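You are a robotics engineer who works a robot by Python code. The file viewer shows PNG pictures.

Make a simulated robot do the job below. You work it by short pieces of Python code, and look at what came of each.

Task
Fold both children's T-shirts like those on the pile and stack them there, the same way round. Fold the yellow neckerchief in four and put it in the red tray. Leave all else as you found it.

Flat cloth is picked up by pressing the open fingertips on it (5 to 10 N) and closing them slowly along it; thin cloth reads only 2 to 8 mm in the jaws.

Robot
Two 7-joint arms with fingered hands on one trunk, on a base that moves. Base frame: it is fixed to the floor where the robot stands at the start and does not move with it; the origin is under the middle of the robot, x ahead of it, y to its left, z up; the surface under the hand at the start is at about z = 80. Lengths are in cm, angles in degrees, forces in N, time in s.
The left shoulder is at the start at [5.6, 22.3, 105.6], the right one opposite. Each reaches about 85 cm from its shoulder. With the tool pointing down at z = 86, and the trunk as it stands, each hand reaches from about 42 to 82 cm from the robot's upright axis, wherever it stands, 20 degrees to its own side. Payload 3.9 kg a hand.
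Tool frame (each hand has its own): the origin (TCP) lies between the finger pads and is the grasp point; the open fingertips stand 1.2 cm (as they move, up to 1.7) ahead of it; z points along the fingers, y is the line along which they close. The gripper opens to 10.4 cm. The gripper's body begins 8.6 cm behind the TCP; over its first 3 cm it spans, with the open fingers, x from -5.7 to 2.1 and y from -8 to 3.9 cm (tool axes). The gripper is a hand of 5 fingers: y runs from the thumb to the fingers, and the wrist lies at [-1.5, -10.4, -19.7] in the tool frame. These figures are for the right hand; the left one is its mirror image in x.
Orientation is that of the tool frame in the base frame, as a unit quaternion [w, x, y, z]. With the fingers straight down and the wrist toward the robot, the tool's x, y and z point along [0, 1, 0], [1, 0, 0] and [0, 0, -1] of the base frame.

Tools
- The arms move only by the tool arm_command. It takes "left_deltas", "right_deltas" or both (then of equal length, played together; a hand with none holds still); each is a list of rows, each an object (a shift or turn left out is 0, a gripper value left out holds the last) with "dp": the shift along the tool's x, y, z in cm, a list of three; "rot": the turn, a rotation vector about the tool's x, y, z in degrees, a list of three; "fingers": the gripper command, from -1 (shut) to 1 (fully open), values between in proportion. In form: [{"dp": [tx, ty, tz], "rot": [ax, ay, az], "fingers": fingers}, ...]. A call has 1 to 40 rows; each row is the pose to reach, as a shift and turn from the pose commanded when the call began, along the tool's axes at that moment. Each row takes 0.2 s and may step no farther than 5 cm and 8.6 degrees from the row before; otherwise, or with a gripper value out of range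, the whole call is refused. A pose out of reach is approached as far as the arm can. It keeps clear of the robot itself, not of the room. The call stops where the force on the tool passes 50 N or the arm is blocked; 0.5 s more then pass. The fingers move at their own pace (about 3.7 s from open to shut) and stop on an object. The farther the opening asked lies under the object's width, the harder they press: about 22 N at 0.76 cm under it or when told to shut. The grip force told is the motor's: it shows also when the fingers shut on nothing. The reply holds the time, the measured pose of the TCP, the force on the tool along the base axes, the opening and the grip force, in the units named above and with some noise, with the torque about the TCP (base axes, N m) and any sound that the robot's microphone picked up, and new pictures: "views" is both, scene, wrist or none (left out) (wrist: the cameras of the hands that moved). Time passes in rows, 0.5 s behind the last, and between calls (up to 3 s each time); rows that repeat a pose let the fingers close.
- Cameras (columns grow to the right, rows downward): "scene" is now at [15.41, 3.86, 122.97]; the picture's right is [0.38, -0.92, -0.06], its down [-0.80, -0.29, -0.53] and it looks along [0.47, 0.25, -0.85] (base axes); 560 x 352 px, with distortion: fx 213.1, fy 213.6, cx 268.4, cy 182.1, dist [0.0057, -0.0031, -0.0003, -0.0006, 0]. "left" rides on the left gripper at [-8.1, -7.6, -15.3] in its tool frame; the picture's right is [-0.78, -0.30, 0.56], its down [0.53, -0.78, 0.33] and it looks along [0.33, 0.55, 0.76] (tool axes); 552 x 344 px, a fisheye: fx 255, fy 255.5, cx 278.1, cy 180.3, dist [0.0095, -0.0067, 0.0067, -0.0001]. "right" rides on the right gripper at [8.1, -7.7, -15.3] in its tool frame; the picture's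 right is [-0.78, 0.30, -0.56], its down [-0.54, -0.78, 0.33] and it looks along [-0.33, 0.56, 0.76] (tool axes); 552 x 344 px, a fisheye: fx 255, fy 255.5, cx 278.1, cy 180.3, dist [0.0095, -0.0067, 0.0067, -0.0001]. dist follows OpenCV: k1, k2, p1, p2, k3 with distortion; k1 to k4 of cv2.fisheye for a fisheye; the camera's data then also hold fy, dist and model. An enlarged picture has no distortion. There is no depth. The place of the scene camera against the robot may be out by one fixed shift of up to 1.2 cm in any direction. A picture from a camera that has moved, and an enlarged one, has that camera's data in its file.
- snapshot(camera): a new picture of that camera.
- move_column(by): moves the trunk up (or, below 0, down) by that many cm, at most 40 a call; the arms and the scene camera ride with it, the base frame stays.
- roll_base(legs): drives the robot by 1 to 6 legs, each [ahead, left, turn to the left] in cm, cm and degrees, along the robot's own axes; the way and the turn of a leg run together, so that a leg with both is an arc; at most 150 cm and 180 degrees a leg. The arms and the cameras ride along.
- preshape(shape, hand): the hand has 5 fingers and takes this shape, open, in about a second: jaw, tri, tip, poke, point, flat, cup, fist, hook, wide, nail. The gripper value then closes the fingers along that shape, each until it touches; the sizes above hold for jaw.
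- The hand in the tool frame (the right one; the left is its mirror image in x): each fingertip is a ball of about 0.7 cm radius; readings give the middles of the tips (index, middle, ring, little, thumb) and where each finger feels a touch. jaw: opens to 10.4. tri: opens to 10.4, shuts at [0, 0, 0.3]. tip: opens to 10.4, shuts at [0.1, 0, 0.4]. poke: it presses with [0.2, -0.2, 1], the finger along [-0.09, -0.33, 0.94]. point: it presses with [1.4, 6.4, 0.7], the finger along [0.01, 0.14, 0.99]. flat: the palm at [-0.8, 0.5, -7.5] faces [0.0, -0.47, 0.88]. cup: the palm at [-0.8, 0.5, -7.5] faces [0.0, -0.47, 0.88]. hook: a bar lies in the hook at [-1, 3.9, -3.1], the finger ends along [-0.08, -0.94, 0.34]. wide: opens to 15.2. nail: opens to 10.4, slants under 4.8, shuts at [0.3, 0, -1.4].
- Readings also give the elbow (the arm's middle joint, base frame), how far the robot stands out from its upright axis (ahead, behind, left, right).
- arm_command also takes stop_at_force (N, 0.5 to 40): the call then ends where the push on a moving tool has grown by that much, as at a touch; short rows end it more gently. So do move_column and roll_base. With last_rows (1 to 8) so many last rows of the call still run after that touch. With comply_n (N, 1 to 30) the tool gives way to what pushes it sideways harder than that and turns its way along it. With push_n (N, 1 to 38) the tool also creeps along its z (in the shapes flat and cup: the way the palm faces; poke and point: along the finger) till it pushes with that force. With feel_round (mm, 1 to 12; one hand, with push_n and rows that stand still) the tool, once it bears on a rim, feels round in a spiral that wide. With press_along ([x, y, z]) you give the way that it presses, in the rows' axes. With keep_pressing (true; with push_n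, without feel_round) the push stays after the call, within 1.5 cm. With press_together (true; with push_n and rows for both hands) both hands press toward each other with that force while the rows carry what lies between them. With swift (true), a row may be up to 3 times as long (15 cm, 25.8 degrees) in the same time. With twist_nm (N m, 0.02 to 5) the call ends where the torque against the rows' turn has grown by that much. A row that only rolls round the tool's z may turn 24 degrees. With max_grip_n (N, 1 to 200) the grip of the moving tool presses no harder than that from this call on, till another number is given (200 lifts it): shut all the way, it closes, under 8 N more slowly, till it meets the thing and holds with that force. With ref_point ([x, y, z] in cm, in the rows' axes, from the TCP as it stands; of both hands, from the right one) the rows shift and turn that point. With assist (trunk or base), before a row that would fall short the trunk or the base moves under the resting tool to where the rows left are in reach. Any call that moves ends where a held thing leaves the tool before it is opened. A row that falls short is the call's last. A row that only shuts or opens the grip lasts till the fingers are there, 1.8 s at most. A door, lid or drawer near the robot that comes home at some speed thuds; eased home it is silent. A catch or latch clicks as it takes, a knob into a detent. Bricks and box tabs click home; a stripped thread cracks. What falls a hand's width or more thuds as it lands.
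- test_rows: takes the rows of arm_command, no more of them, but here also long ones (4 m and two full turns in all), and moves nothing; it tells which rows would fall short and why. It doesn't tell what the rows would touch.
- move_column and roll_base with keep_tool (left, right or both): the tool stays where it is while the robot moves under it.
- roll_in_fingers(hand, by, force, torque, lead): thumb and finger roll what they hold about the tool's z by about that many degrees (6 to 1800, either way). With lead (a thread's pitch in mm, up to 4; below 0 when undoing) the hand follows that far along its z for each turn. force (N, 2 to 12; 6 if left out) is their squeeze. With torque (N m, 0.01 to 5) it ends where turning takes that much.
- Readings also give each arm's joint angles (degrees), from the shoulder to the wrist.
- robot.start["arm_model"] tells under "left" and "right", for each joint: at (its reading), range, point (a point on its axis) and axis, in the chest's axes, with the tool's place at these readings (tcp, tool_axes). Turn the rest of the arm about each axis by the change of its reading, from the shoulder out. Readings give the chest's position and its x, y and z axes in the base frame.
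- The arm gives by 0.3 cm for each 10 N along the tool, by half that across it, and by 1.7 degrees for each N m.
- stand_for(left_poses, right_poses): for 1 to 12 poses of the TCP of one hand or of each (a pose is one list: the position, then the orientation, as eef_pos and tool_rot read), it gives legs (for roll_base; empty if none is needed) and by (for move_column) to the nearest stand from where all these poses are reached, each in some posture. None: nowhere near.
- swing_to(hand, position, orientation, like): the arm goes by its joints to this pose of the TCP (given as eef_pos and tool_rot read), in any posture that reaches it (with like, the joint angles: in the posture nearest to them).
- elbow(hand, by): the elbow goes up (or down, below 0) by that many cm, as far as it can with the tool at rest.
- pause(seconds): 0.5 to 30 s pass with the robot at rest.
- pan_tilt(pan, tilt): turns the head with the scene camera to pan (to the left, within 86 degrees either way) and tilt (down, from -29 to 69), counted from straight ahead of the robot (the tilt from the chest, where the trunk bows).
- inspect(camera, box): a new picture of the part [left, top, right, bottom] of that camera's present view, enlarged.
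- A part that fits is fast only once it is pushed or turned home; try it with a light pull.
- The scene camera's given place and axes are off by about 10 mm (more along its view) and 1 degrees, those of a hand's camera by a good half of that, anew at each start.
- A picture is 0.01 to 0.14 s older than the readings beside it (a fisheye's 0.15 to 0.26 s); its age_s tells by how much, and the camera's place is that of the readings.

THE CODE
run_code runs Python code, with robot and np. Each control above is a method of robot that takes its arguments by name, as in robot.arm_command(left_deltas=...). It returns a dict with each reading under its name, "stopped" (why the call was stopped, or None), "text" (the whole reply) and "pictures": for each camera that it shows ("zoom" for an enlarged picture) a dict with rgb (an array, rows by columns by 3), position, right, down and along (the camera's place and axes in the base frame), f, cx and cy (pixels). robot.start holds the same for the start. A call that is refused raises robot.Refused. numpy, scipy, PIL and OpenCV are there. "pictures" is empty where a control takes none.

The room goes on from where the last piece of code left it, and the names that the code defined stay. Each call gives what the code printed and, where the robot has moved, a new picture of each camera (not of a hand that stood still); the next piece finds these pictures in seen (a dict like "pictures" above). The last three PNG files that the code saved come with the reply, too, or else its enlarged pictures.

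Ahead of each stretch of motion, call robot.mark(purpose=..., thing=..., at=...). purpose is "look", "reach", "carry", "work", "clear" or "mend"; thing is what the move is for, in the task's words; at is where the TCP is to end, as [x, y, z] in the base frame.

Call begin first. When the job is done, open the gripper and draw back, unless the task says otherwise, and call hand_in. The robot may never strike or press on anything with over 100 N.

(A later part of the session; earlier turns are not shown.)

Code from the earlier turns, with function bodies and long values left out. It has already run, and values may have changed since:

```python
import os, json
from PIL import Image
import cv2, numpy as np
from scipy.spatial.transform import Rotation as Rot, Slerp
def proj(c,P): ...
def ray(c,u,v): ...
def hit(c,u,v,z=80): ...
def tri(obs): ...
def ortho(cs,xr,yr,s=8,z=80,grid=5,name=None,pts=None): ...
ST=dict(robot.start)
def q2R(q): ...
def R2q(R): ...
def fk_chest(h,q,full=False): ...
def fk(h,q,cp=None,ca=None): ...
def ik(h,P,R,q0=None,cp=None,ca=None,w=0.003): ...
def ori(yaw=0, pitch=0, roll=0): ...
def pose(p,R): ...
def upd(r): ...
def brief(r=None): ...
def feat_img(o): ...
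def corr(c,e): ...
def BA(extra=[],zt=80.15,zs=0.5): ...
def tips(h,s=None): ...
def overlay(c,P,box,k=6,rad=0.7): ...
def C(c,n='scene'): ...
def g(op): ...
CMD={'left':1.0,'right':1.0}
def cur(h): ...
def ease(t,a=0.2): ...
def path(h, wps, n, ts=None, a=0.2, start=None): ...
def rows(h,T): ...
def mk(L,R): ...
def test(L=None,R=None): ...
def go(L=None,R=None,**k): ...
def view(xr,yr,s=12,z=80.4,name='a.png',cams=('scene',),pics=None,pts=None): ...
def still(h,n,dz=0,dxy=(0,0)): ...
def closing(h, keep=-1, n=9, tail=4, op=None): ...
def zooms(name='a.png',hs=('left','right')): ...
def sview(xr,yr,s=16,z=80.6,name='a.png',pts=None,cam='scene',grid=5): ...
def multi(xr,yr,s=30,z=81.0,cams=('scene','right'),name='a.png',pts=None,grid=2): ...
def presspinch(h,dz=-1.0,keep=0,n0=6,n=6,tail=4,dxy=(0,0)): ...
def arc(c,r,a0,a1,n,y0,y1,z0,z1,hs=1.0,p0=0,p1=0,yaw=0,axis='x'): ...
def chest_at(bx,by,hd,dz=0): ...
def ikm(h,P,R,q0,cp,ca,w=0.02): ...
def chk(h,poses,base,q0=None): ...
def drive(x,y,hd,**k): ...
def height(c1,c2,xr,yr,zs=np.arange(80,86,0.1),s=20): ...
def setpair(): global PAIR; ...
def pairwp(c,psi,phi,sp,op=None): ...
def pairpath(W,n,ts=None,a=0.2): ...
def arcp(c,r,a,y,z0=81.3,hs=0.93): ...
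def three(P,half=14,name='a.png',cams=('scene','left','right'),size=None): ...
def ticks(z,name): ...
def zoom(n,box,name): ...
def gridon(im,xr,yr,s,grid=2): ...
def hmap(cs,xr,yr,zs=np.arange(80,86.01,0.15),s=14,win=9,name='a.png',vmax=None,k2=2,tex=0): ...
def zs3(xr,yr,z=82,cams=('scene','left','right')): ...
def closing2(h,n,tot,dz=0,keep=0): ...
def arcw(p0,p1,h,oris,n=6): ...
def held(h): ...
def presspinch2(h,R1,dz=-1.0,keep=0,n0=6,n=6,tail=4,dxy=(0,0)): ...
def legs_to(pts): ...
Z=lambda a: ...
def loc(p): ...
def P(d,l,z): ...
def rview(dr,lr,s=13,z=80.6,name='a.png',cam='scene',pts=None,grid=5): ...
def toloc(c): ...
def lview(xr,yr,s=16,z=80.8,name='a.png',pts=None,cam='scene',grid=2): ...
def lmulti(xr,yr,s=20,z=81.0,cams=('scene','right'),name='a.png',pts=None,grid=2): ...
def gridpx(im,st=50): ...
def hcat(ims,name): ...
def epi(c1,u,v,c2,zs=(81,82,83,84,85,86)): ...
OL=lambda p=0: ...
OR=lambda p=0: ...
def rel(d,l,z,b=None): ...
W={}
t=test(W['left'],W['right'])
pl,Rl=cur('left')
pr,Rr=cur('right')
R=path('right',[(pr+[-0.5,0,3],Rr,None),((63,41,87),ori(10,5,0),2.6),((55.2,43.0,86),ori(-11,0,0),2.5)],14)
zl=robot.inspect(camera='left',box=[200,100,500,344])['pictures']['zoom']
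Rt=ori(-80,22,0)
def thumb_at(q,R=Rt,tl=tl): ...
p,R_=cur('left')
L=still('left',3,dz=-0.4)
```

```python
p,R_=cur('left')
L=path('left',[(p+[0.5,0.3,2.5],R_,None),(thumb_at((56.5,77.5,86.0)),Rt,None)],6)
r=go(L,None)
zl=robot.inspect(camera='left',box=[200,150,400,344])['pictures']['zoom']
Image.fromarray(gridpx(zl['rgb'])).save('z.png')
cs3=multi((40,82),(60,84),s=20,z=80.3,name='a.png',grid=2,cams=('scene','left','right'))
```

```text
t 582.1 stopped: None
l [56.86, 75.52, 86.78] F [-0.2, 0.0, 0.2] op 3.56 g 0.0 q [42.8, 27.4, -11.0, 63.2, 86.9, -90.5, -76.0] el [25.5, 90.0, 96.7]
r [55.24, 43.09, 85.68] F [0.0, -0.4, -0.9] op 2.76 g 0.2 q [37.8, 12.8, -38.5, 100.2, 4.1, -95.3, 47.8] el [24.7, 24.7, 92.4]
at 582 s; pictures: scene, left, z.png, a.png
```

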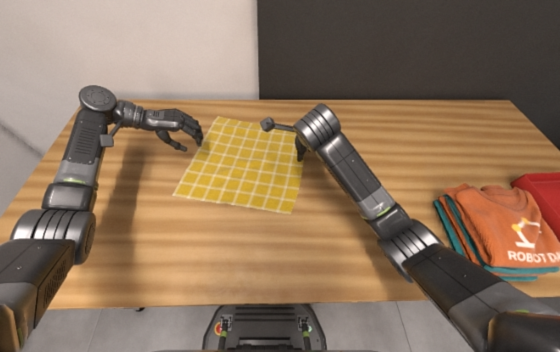

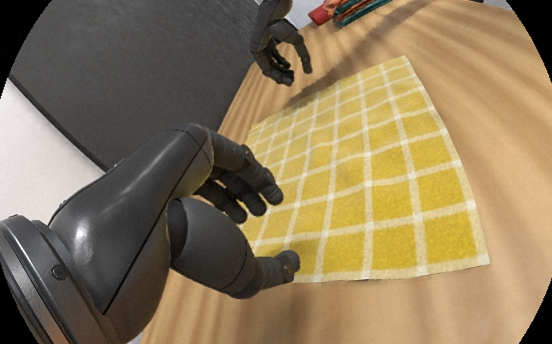

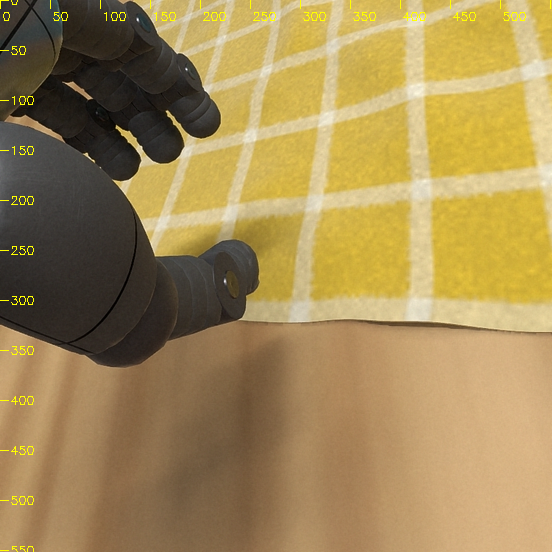

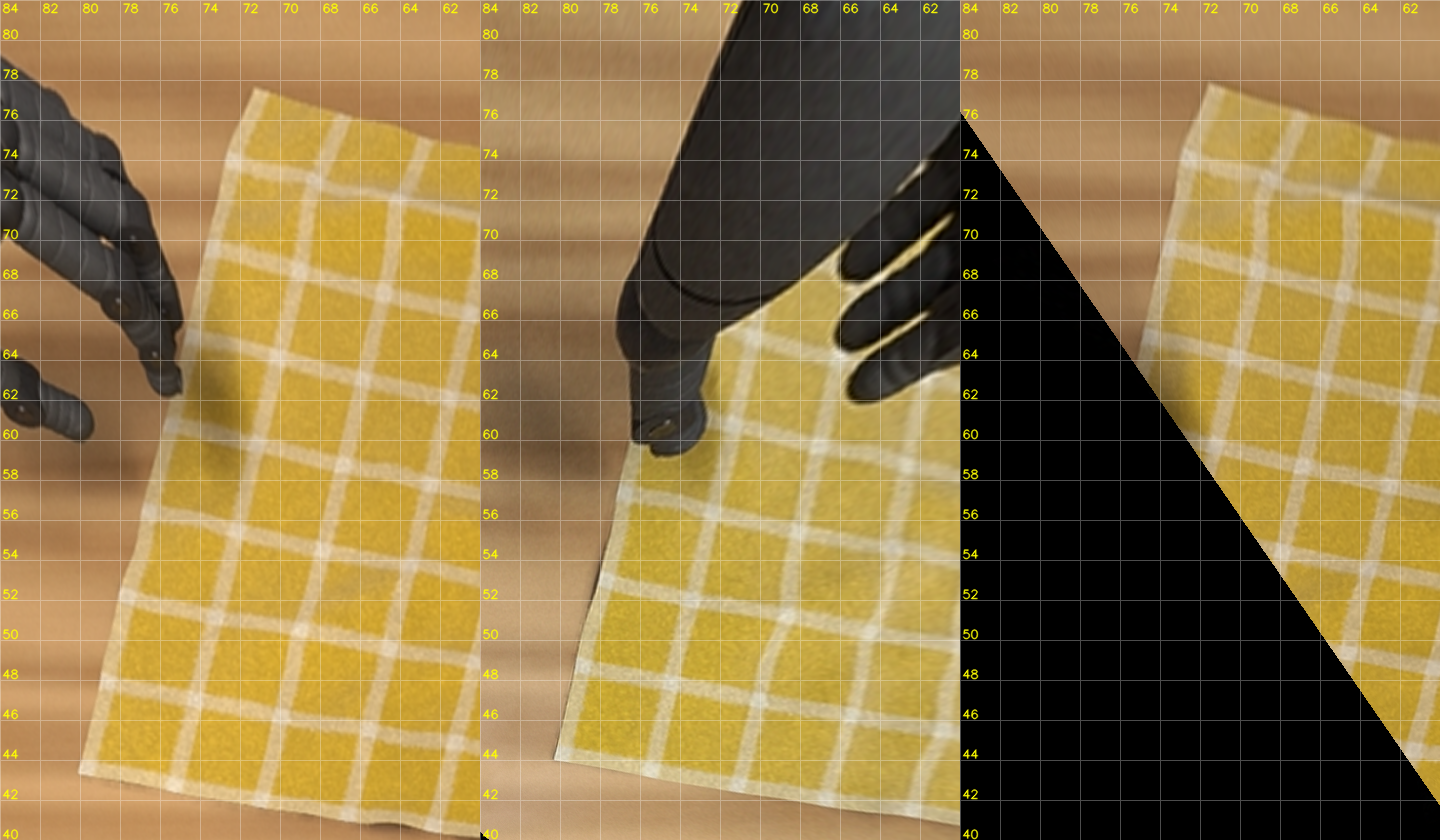

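```python
gL=np.array([60.25,73.6,82.5]); gR=np.array([55.25,43.8,82.5]); Ro=ori(-11,0,0)
robot.mark(purpose='reach',thing='yellow neckerchief, middle line at both edges',at=list(gL))
L=path('left',[(gL+[-1,0.7,3.5],ori(-25,4,0),2.9),(gL,Ro,2.9)],14,ts=[10,14]); R=path('right',[(gR,Ro,2.9)],14)
print(test(L,R)[:80])
r=go(L,R)
pts=[t for h in ('left','right') for t in tips(h)[[0,1,4]]]; print(np.round(pts,1))
sview((36,80),(56,84),s=18,z=80.2,name='t1.png',cam='left',pts=pts,grid=2); sview((36,80),(34,62),s=18,z=80.2,name='t2.png',cam='right',pts=pts,grid=2)
sview((36,80),(34,84),s=18,z=80.2,name='t3.png',cam='scene',pts=pts,grid=2)
Image.fromarray(np.hstack([np.array(Image.open(f)) for f in ('t1.png','t2.png','t3.png')])).save('a.png'); [os.remove(f) for f in ('t1.png','t2.png','t3.png')]
```

```text
left max step 1.25 7.2
right max step 0.29 0.0
every row is in reach
left fingertips at the last pose, as now bent (base frame): [[62.5, 72.6, 82.1], [62.8, 74.3, 82.1], [63.3, 76.0, 82.5], [63.7, 77.4, 83.7], [57.7, 74.2, 82.1]]
right fingertips at the last pose, as now bent (base frame): [[57.4, 44.0, 82.1], [57.0, 42.3, 82.1], [56.8, 40.6, 82.5], [56.6, 39.1, 83.7], [53.2, 44.2, 82.2]]
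every row is in reach
left fingertips at the last pose, as now bent (base frame)
t 585.4 stopped: None
l [60.28, 73.69, 82.46] F [-0.1, -0.1, 0.3] op 2.99 g 0.0 q [34.2, 20.0, -19.9, 88.7, 23.5, -75.9, 8.9] el [22.9, 85.9, 92.3]
r [55.24, 43.76, 82.49] F [0.3, -0.4, -0.7] op 3.08 g 0.0 q [35.6, 12.1, -39.6, 96.9, 2.4, -90.8, 49.0] el [23.7, 25.1, 91.5]
[[62.4 72.7 82. ]
 [62.6 74.4 82. ]
 [58.  74.  82.2]
 [57.4 43.9 82.1]
 [57.2 42.2 82.1]
 [53.  44.1 82.2]]
at 585 s; pictures: scene, right, left, a.png
```

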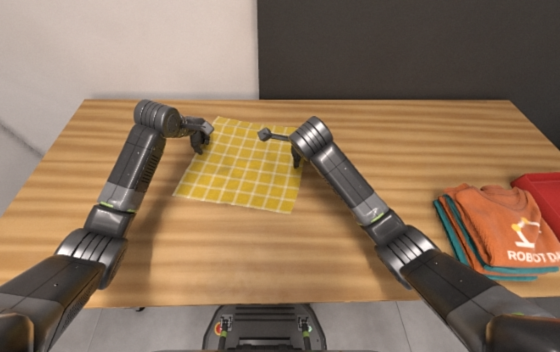

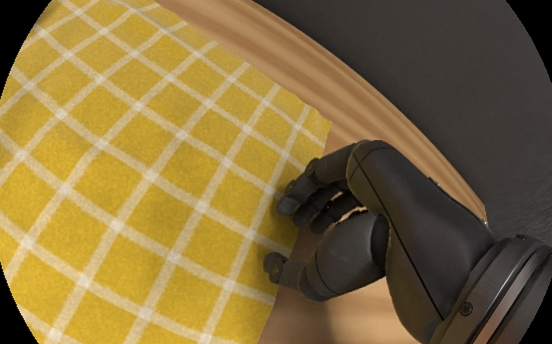

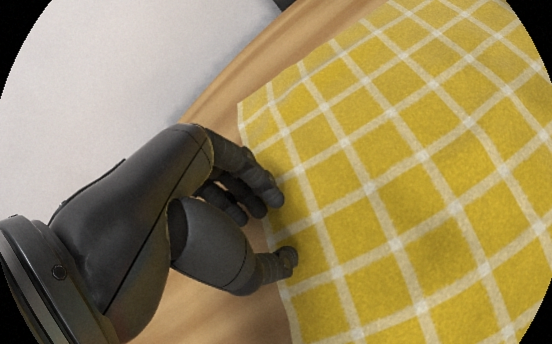

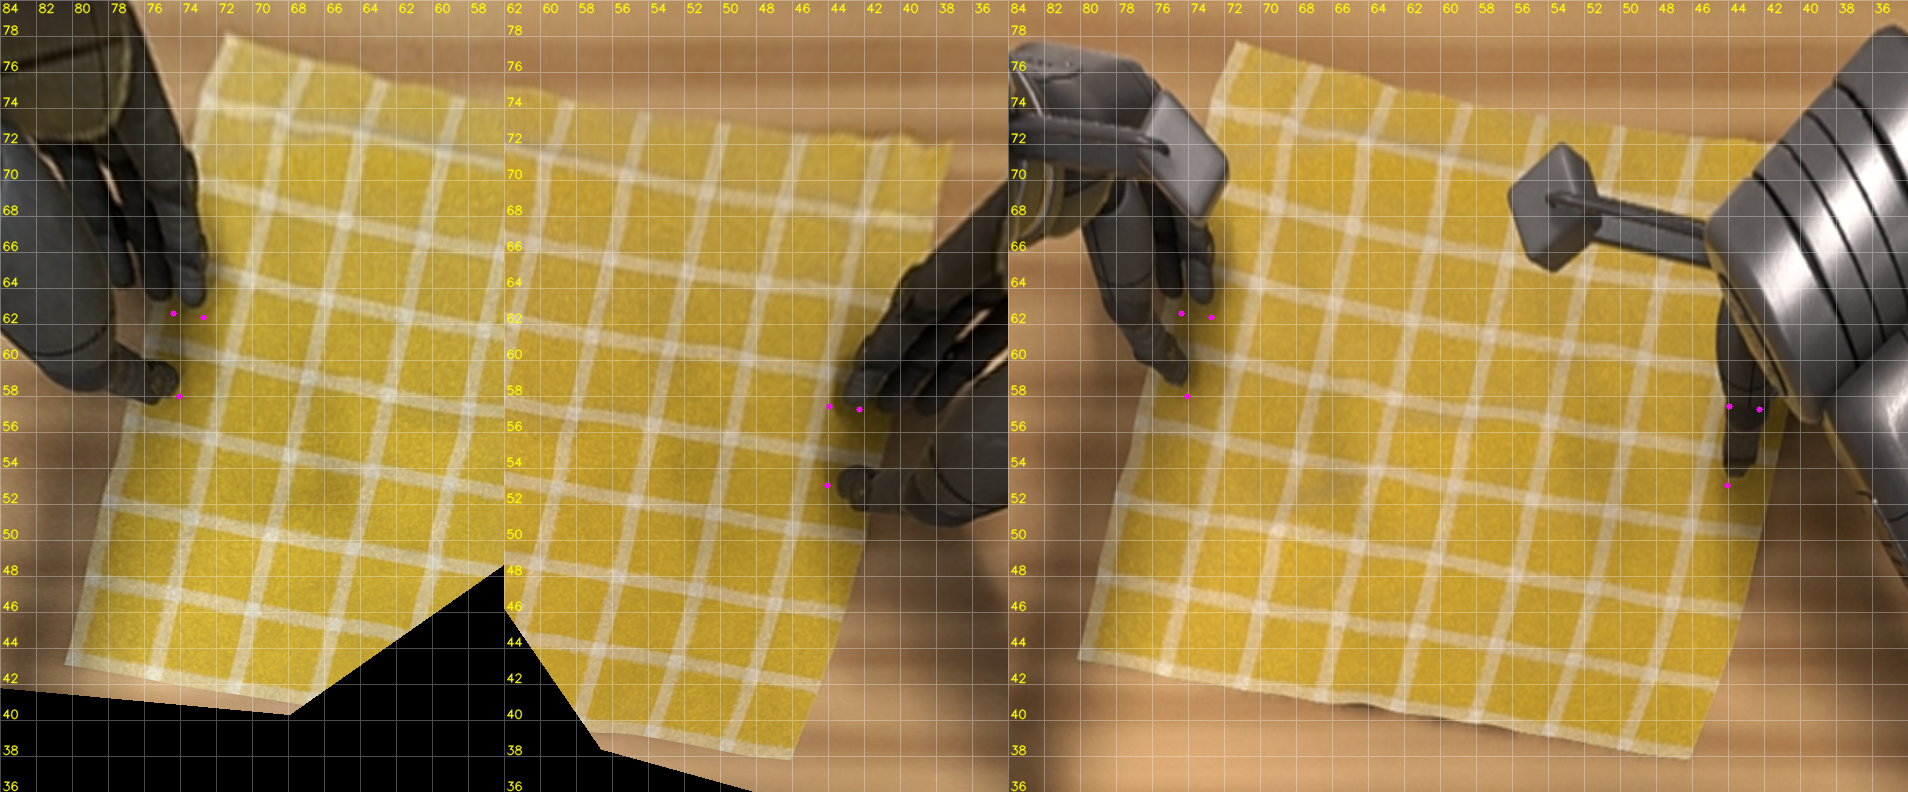

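```python
r=go(presspinch('left',dz=-1.0,keep=0,n0=5,n=7,dxy=(-0.2,-0.1)),presspinch('right',dz=-1.0,keep=0,n0=5,n=7,dxy=(-0.55,-0.1)),push_n=7)
print(held('left'),held('right'))
zooms('z.png')
sview((36,80),(34,84),s=16,z=80.2,name='a.png',grid=2)
```

```text
t 588.0 stopped: stopped in row 6 (left hand): the held thing left the tool; the commanded pose is now the measured one
l [60.3, 73.5, 81.31] F [0.1, -0.4, 5.8] op 2.51 g 0.1 q [33.0, 19.7, -20.0, 87.9, 23.0, -73.2, 8.6] el [22.4, 85.7, 91.9]
r [54.75, 43.67, 81.19] F [-0.5, -0.4, 2.7] op 1.77 g 1.6 q [33.6, 12.6, -40.0, 97.1, 1.1, -88.8, 49.7] el [22.8, 24.8, 90.9]
False False
at 588 s; pictures: scene, right, left, z.png, a.png
```

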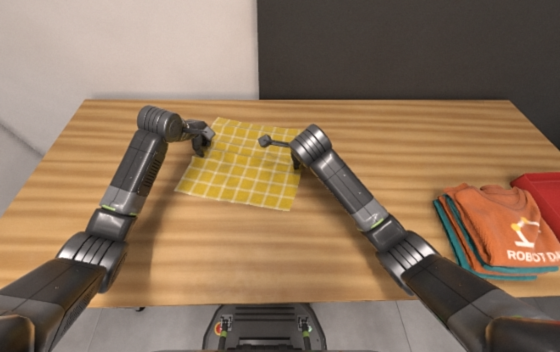

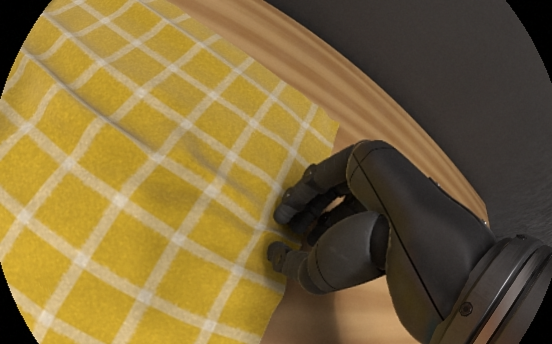

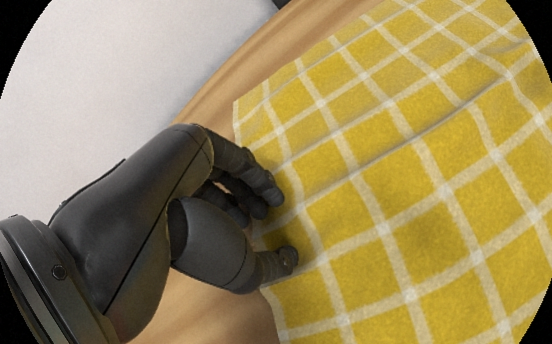

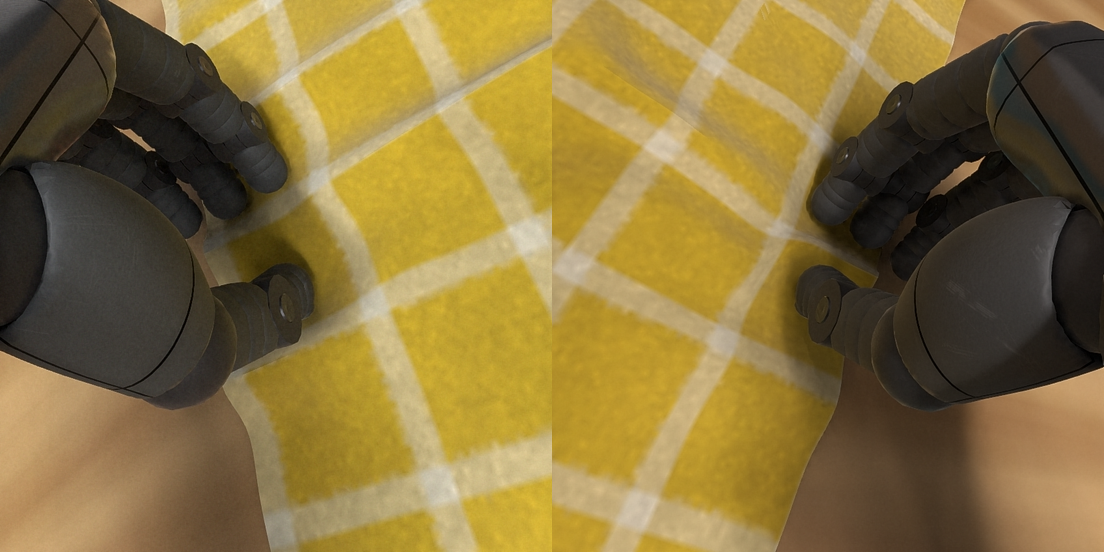

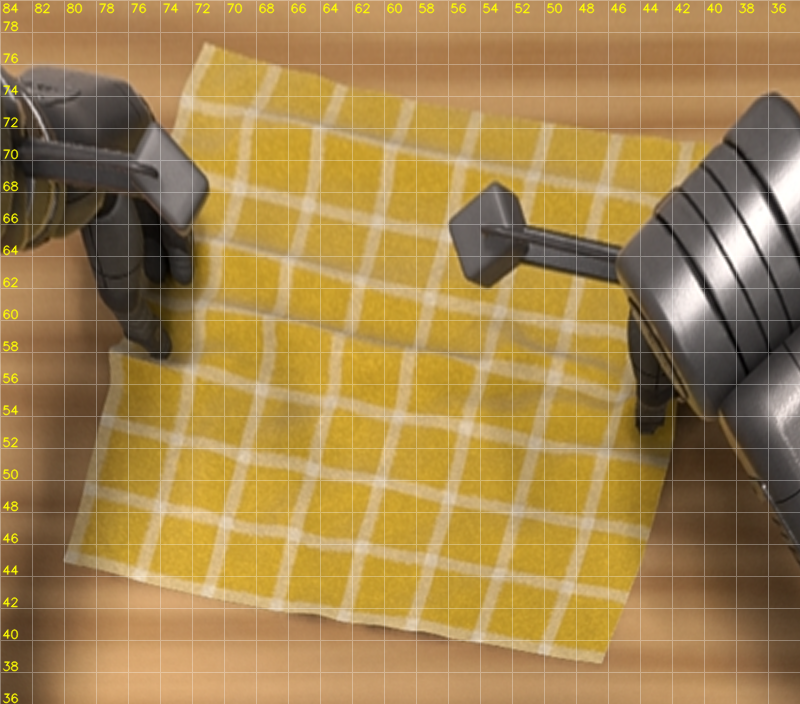

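```python
CMD['left']=g(ST['left_opening']); CMD['right']=g(ST['right_opening'])
p,R_=cur('left'); L=path('left',[(p+[0,0,0.7],R_,None),(p+[0.7,-0.1,0.7],R_,None)],3)
r=go(L,None)
r=go(presspinch('left',dz=-0.7,keep=0,n0=4,n=6),presspinch('right',dz=-0.05,keep=0,n0=4,n=6),push_n=7)
print(held('left'),held('right'))
zooms('z.png')
sview((36,80),(34,84),s=16,z=80.2,name='a.png',grid=2)
```

```text
t 589.4 stopped: None
l [60.93, 73.42, 81.72] F [-0.5, -0.2, 0.0] op 2.39 g 0.0 q [34.5, 19.3, -20.2, 86.5, 23.1, -73.7, 8.4] el [23.1, 85.5, 92.3]
r [54.81, 43.67, 81.22] F [0.2, -0.6, 3.4] op 1.63 g 0.5 q [33.7, 12.6, -40.0, 97.0, 1.2, -88.8, 49.7] el [22.8, 24.8, 91.0]
t 593.2 stopped: None
l [60.92, 73.27, 81.23] F [-0.7, -1.2, 8.1] op 0.46 g 21.9 q [33.9, 19.1, -20.2, 86.0, 23.0, -72.2, 8.2] el [22.9, 85.4, 92.1]
r [54.77, 43.69, 81.17] F [0.1, 0.2, 7.4] op 0.48 g 22.0 q [33.5, 12.5, -40.0, 96.9, 0.9, -88.2, 49.8] el [22.7, 24.8, 90.9]
True True
at 593 s; pictures: scene, right, left, z.png, a.png
```

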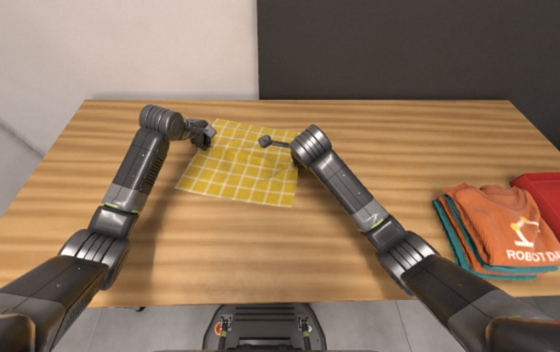

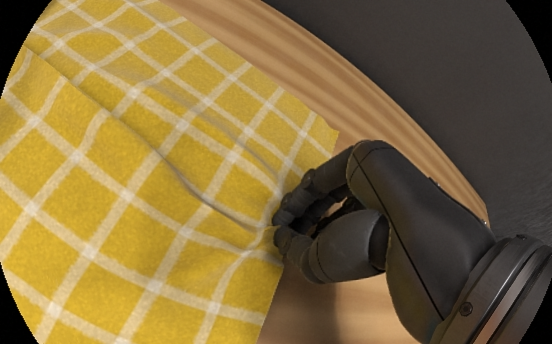

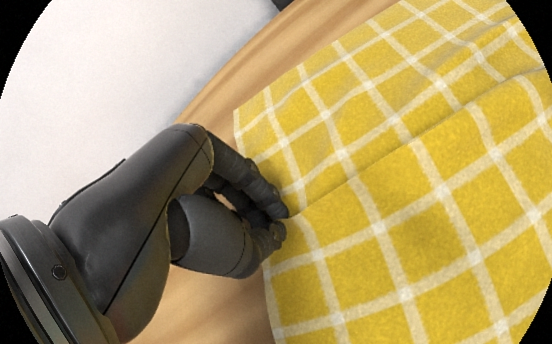

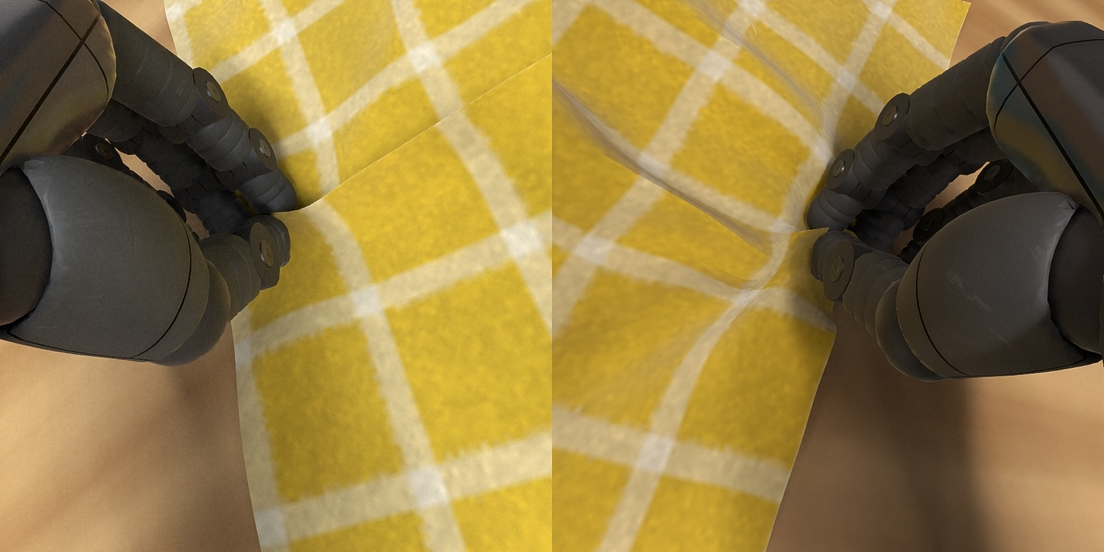

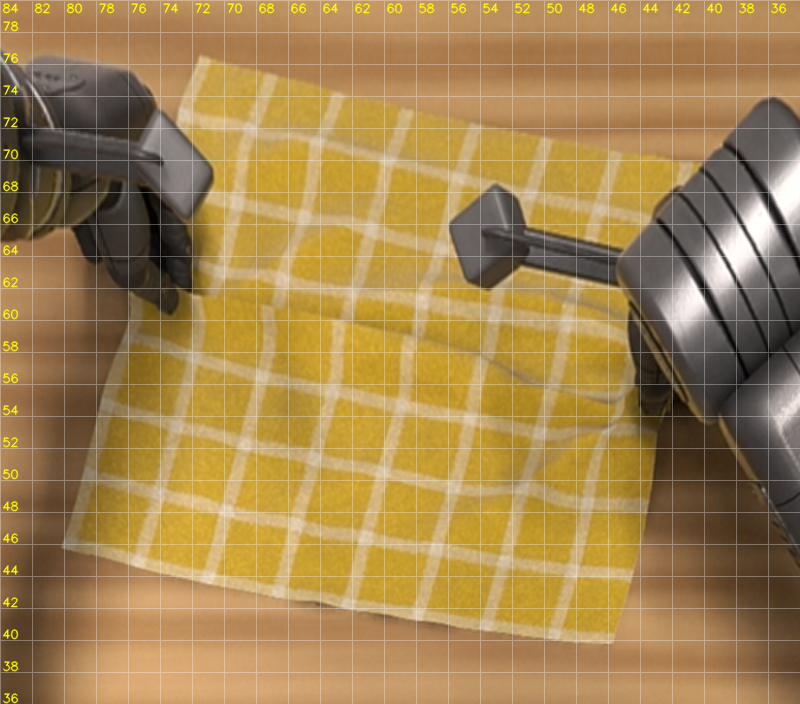

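```python
robot.mark(purpose='work',thing='yellow neckerchief: first fold',at=[39.8,68.8,82.3])
setpair(); c0=(cur('left')[0]+cur('right')[0])/2; sp=np.linalg.norm(cur('left')[0]-cur('right')[0])-0.1
b=np.array(ST['robot x, y, heading'])
L,R=pairpath([(c0+[0,0,7],-11.7,2,sp),(c0+[1.5,-0.8,15],-7,8,sp),(rel(63.8,0.2,101),b[2]+17,20,sp)],18)
t=test(L,R); print(t[:300])
if 'fall short' not in t:
    r=go(L,R)
    if held('left') or True: r=drive(-3,55,25)
    zoom('scene',[170,40,370,190],'z.png')
```

```text
centre [57.84 58.48 81.2 ] psi -11.7 spacing 30.21
left max step 1.89 4.6
right max step 2.93 4.6
every row is in reach
left fingertips at the last pose, as now bent (base frame): [[63.5, 67.0, 100.5], [62.8, 68.5, 100.5], [61.9, 69.9, 100.6], [61.2, 71.2, 101.8], [62.1, 67.2, 100.4]]
right fingertips at the last pose, as now bent (base frame): [[71.8, 39.0, 100.4], [72.0, 37.3, 100.3], [72.3, 35.6, 100.5], [72.5, 34.1, 101.7], [70.8, 38.1, 100.3]]
every row is in reach
left fingertips at the last pose, as now bent (base frame): [[63.5, 67.0, 100.5], [62.8, 68.5, 100.5], [61.9, 69.9, 100.6], [61.2, 71.2, 101.8], [62.1, 67.2, 100.4]]
right fingertips at the last pose, as now bent (base frame): [[71.8, 39.0, 100.4], [72.0, 37.3, 100.3], [72.3, 3
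t 597.3 stopped: None
l [62.36, 67.08, 100.48] F [-0.2, -0.2, -0.2] op 0.39 g 21.9 q [49.3, 12.7, -34.9, 102.4, -6.9, -96.2, 45.6] el [29.6, 81.4, 96.9]
r [70.95, 38.12, 100.42] F [0.6, -0.4, -1.5] op 0.14 g 22.2 q [56.4, 19.1, -28.2, 80.6, 31.8, -64.7, 8.9] el [31.0, 20.9, 100.81]
t 599.7 stopped: None
l [45.24, 93.16, 100.48] F [-0.2, -0.6, 0.1] op 0.07 g 21.5 q [49.3, 12.7, -34.8, 102.4, -6.9, -96.1, 45.5] el [9.5, 92.2, 96.9]
r [65.28, 70.58, 100.36] F [0.7, -0.1, -1.7] op 0.14 g 22.0 q [56.3, 19.1, -28.2, 80.6, 31.7, -64.7, 9.0] el [36.4, 38.0, 100.8]
base [-2.81, 55.36, 25.0]
at 600 s; pictures: scene, right, left, z.png
```

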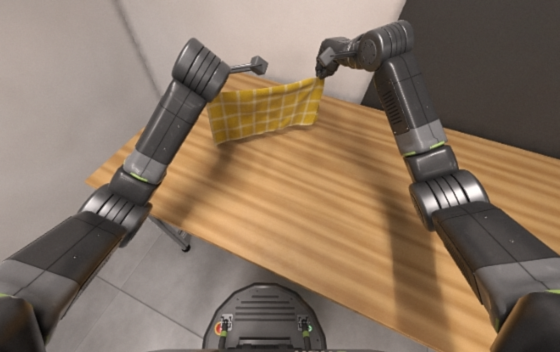

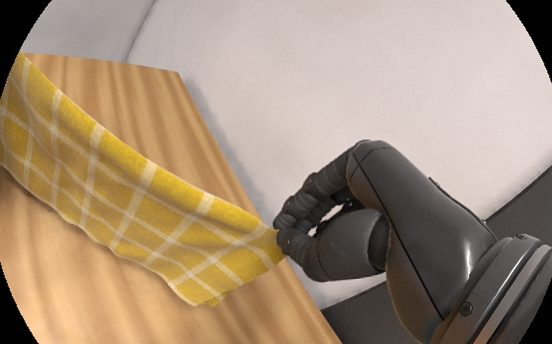

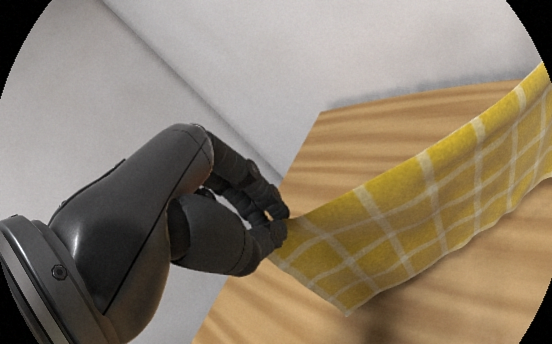

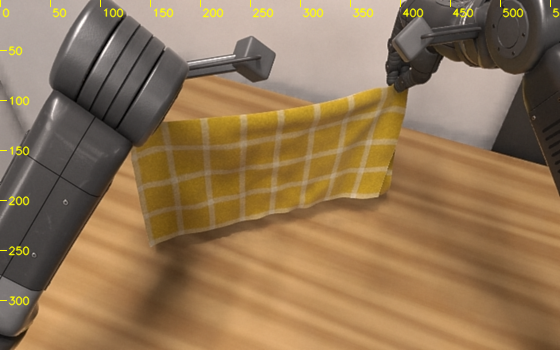

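```python
setpair(); c0=(cur('left')[0]+cur('right')[0])/2; d_=cur('left')[0]-cur('right')[0]; ps=np.degrees(np.arctan2(d_[1],d_[0]))-90; sp=np.linalg.norm(d_)
f_=np.array([np.cos(np.radians(ps)),np.sin(np.radians(ps)),0]); c00=np.array([c0[0],c0[1],0])
W=[(c00-s*f_+[0,0,z],ps,ph,sp) for s,z,ph in [(1.5,97.3,0),(7.5,94,3),(14,88.5,6),(19,84,9),(21.5,82.3,10)]]
L,R=pairpath(W,19,a=0.15)
t=test(L,R); print(t[:300])
if 'fall short' not in t:
    r=go(L,R)
th=ps; bb=f_; aa=np.array([-bb[1],bb[0],0]); b0=c00-21.5*f_
lview((-8,26),(-24,24),s=22,z=80.5)
zooms('z.png')
```

```text
centre [ 55.26  81.87 100.42] psi 41.6 spacing 30.19
left max step 1.88 0.8
right max step 1.88 0.8
every row is in reach
left fingertips at the last pose, as now bent (base frame): [[30.4, 79.2, 82.3], [29.0, 80.3, 82.3], [27.4, 81.1, 82.4], [26.0, 81.9, 83.5], [29.0, 78.8, 82.1]]
right fingertips at the last pose, as now bent (base frame): [[49.6, 57.3, 82.4], [50.6, 56.0, 82.4], [51.3, 54.5, 82.4], [52.0, 53.1, 83.6], [49.3, 56.2, 82.2]]
every row is in reach
left fingertips at the last pose, as now bent (base frame): [[30.4, 79.2, 82.3], [29.0, 80.3, 82.3], [27.4, 81.1, 82.4], [26.0, 81.9, 83.5], [29.0, 78.8, 82.1]]
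right fingertips at the last pose, as now bent (base frame): [[49.6, 57.3, 82.4], [50.6, 56.0, 82.4], [51.3, 54.5, 82
t 605.0 stopped: None
l [29.16, 78.92, 82.32] F [-0.2, -0.4, 0.4] op 0.07 g 22.4 q [13.6, 18.7, -62.6, 119.8, -47.5, -93.0, 72.7] el [-7.6, 87.2, 86.8]
r [49.23, 56.43, 82.35] F [1.1, -0.4, -1.5] op 0.12 g 22.0 q [0.0, 35.0, -15.9, 115.4, 17.6, -34.1, 16.7] el [16.9, 19.5, 90.4]
at 605 s; pictures: scene, right, left, a.png, z.png
```

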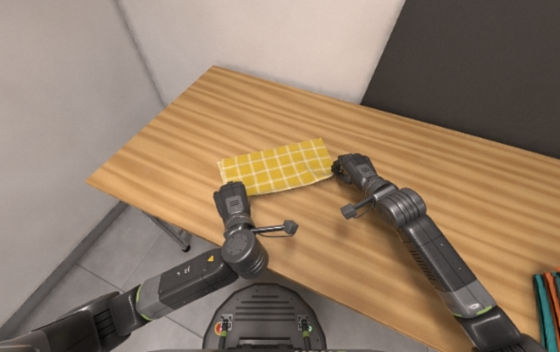

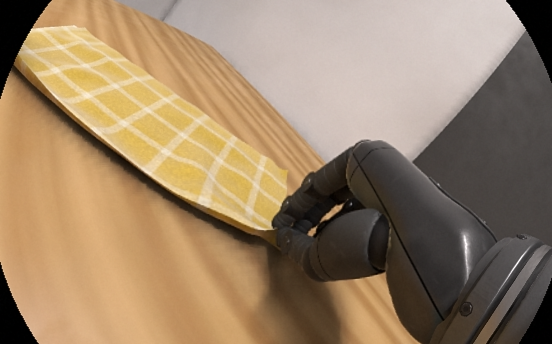

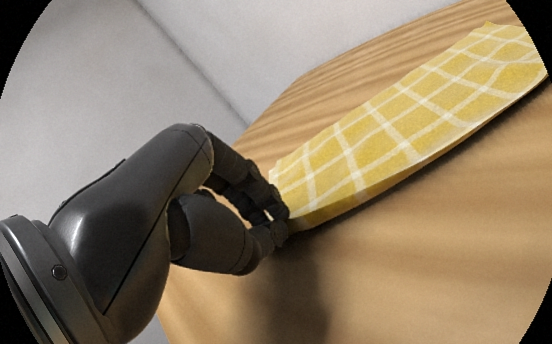

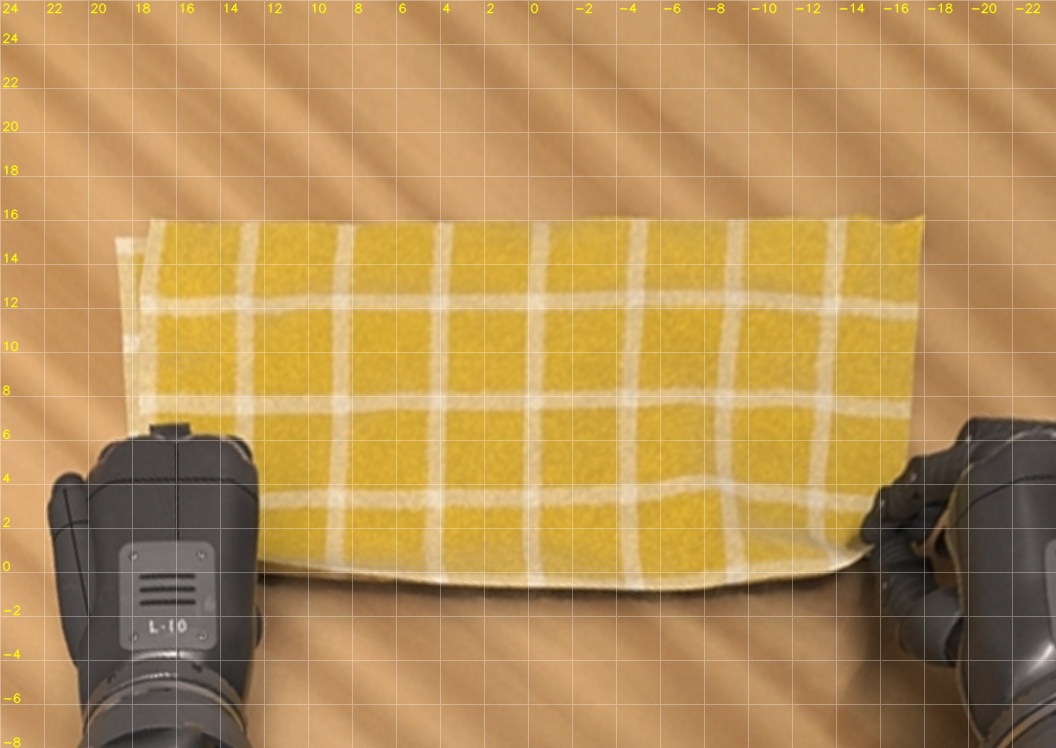

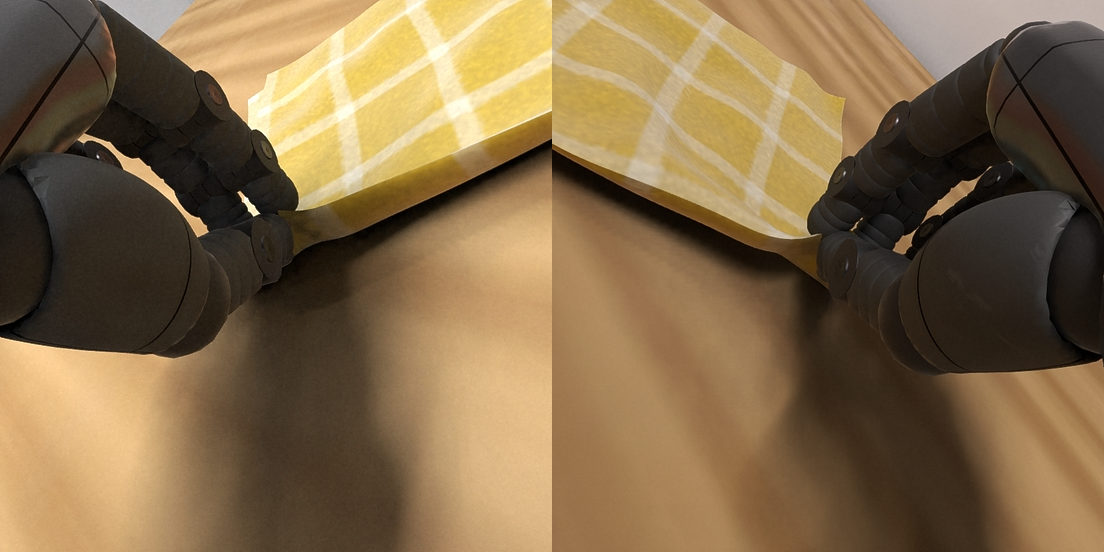

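```python
robot.mark(purpose='clear',thing='yellow neckerchief, first fold',at=list(np.round(P(-3,0,90),1)))
b=np.array(ST['robot x, y, heading'])
W={}
for h,s,tg,yr in (('left',1,rel(50,14,92),-32),('right',-1,rel(45.5,-3,92),-8)):
    p,R=cur(h)
    W[h]=path(h,[(p-0.9*bb+[0,0,-0.5],R,0),(p-1.7*bb+[0,0,-0.1],R,2.2),(p-2.2*bb+[0,0,2.5],R,2.7),(tg,ori(b[2]+yr,8,-7*s),2.7)],24,ts=[2,7,10,24],a=0.08)
t=test(W['left'],W['right']); print(t[:300])
if 'fall short' not in t:
    r=go(W['left'],W['right'])
    robot.mark(purpose='reach',thing='yellow neckerchief, middle line of the half',at=list(np.round(P(14,0.3,82.5),1)))
    r=upd(robot.move_column(by=4)); brief()
    r=drive(-4,85,-25)
    lmulti((-8,26),(-24,24),s=14,z=80.5,cams=('scene','left','right'))
```

```text
left max step 2.02 4.4
right max step 2.44 2.6
every row is in reach
left fingertips at the last pose, as now bent (base frame): [[37.5, 88.4, 91.7], [37.4, 90.1, 91.6], [37.0, 91.9, 91.7], [37.4, 93.5, 92.7], [36.3, 89.2, 91.9]]
right fingertips at the last pose, as now bent (base frame): [[40.3, 72.6, 91.8], [40.7, 70.9, 91.6], [40.8, 69.2, 91.7], [41.3, 67.7, 92.7], [39.6, 71.6, 91.9]]
every row is in reach
left fingertips at the last pose, as now bent (base frame): [[37.5, 88.4, 91.7], [37.4, 90.1, 91.6], [37.0, 91.9, 91.7], [37.4, 93.5, 92.7], [36.3, 89.2, 91.9]]
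right fingertips at the last pose, as now bent (base frame): [[40.3, 72.6, 91.8], [40.7, 70.9, 91.6], [40.8, 69.2, 91
t 611.0 stopped: None
l [36.5, 89.14, 91.93] F [-0.1, -0.1, 0.2] op 2.62 g 0.1 q [43.3, 42.4, -39.3, 109.5, 55.5, -66.0, 15.7] el [-3.3, 102.9, 99.8]
r [39.67, 71.78, 91.97] F [0.4, -0.2, -1.0] op 2.81 g 0.0 q [33.8, 7.9, -43.5, 119.1, -4.3, -103.4, 52.7] el [26.3, 40.7, 90.6]
t 612.2 stopped: None
l [36.5, 89.19, 95.94] F [0.1, 0.2, 0.6] op 2.62 g 0.0 q [40.9, 40.1, -36.9, 107.8, 54.8, -67.5, 13.5] el [-3.3, 101.8, 103.1]
r [39.65, 71.82, 95.92] F [0.5, -0.2, -1.2] op 2.81 g 0.0 q [22.9, -5.2, -31.5, 117.7, -16.5, -99.1, 34.9] el [18.6, 44.9, 92.3]
t 615.3 stopped: None
l [47.28, 76.65, 95.93] F [-0.1, -0.1, 0.1] op 2.62 g 0.0 q [40.9, 40.2, -36.8, 107.9, 54.8, -67.4, 13.5] el [31.2, 115.2, 103.1]
r [36.09, 63.04, 95.96] F [0.1, -0.5, -1.0] op 2.81 g 0.1 q [23.0, -5.1, -31.6, 117.6, -16.5, -99.2, 35.0] el [1.9, 61.7, 92.3]
base [-4.34, 84.67, -25.0]
at 615 s; pictures: scene, right, left
```

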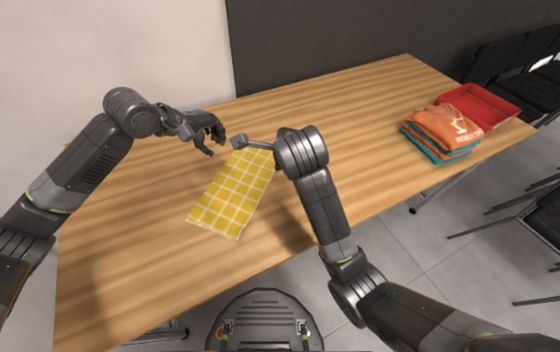

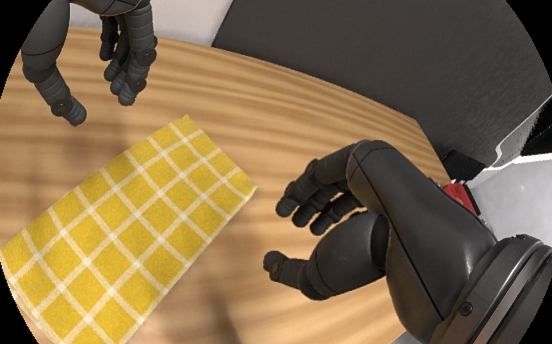

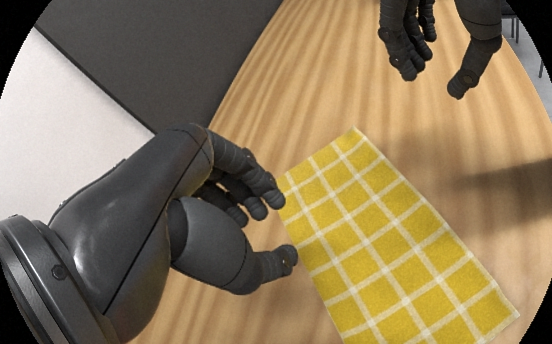

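```python
lmulti((-6,22),(-22,22),s=15,z=80.5,cams=('scene','left','right'),name='c.png')
im=np.array(Image.open('c.png')); print(im.shape)
lview((-6,22),(-22,22),s=24,z=80.5,cam='right',name='d.png')
```

```text
(420, 1980, 3)
at 615 s; pictures: c.png, d.png
```

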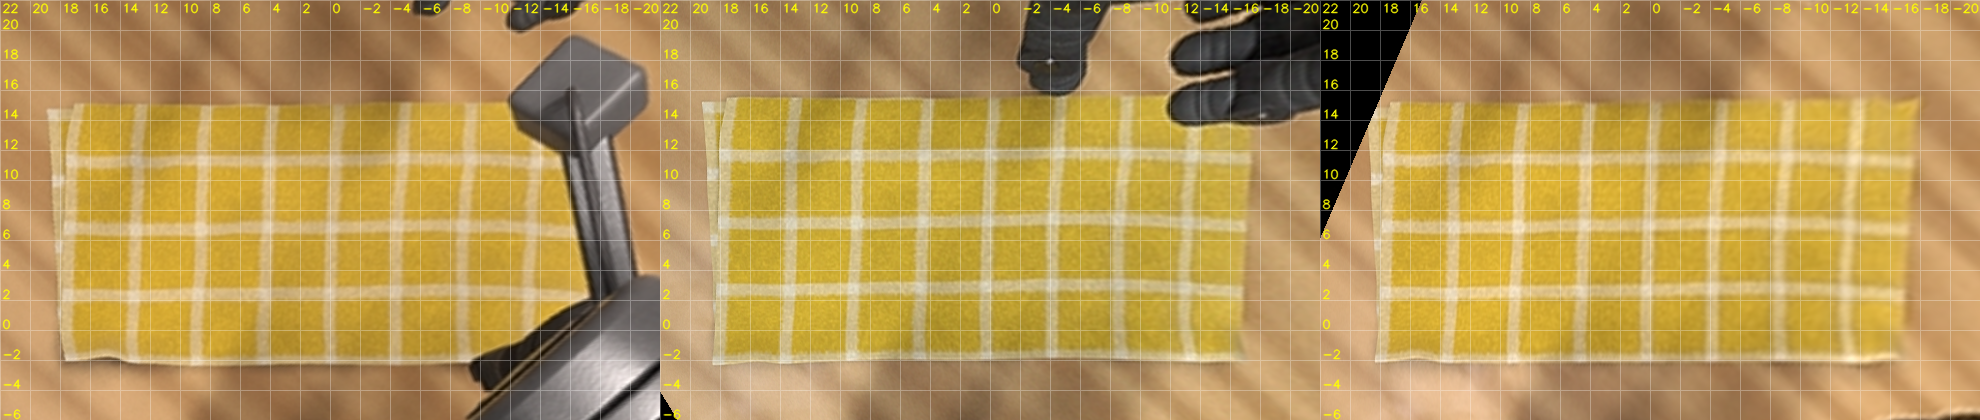

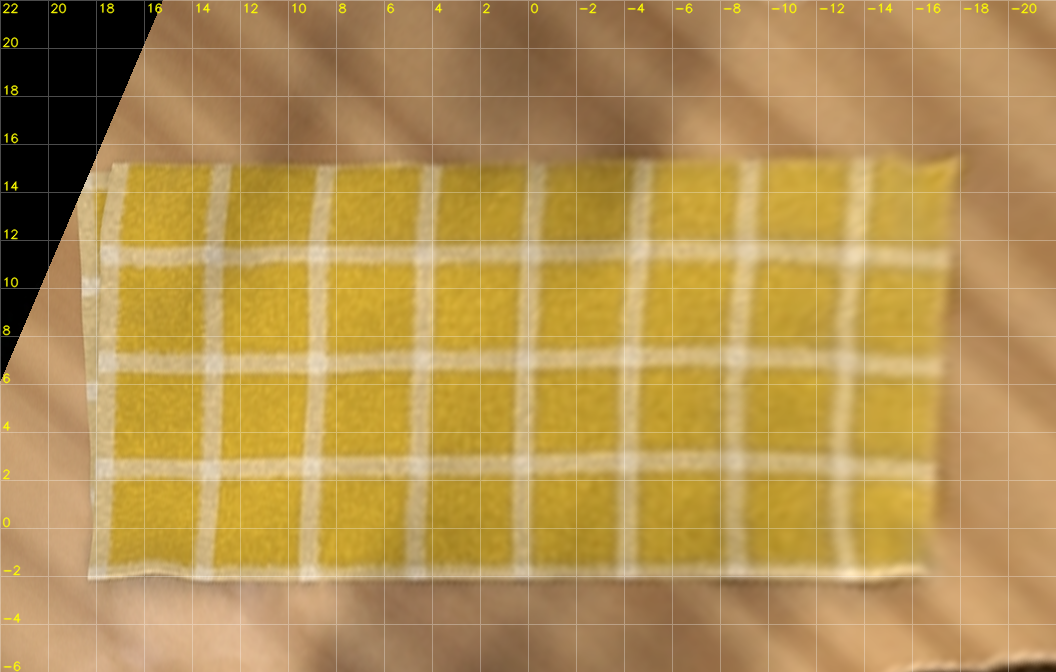

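```python
dr=th-90
gL=P(12.9,0.6,82.6); gR=P(-0.1,0.6,82.6)
OL=lambda p=0: ori(dr-13,p,-7); OR=lambda p=0: ori(dr+13,p,7)
L=path('left',[(gL+[0.3,-0.3,4],OL(2),2.8),(gL,OL(),2.8)],11); R=path('right',[(gR+[-0.3,-0.7,4],OR(2),2.8),(gR,OR(),2.8)],11)
t=test(L,R); print(t[:80])
r=go(L,R)
pts=[loc(t) for h in ('left','right') for t in tips(h)[[0,1,4]]]; print(pts)
lmulti((-6,20),(-12,12),s=24,z=80.5,name='b.png',cams=('left','right'),pts=pts)
zooms('z.png')
```

```text
left max step 1.54 1.2
right max step 1.69 1.1
every row is in reach
left fingertips at the last pose, as now bent (base frame): [[48.9, 74.4, 82.3], [50.3, 75.3, 82.1], [51.9, 76.1, 82.3], [53.4, 76.7, 83.3], [47.4, 78.4, 82.3]]
right fingertips at the last pose, as now bent (base frame): [[40.8, 67.3, 82.3], [39.8, 65.9, 82.1], [38.8, 64.5, 82.3], [38.0, 63.0, 83.3], [37.0, 69.2, 82.3]]
every row is in reach
left fingertips at the last pose, as now bent (base frame)
t 618.1 stopped: None
l [48.47, 76.57, 82.58] F [-0.6, -0.4, 0.5] op 2.71 g 0.1 q [37.2, 34.3, -43.5, 88.9, 55.8, -59.1, -2.0] el [29.9, 112.7, 100.3]
r [38.67, 68.01, 82.58] F [-0.2, -0.6, -0.8] op 2.83 g 0.1 q [24.4, -0.2, -45.3, 96.1, -10.7, -86.7, 57.8] el [1.4, 59.3, 92.3]
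[array([11.7, -1.4, 82.3]), array([13.5, -1.6, 82.1]), array([13.3,  2.7, 82.3]), array([ 1. , -1.2, 82.3]), array([-0.7, -1.6, 82.1]), array([-0.6,  2.8, 82.3])]
at 618 s; pictures: scene, right, left, b.png, z.png
```

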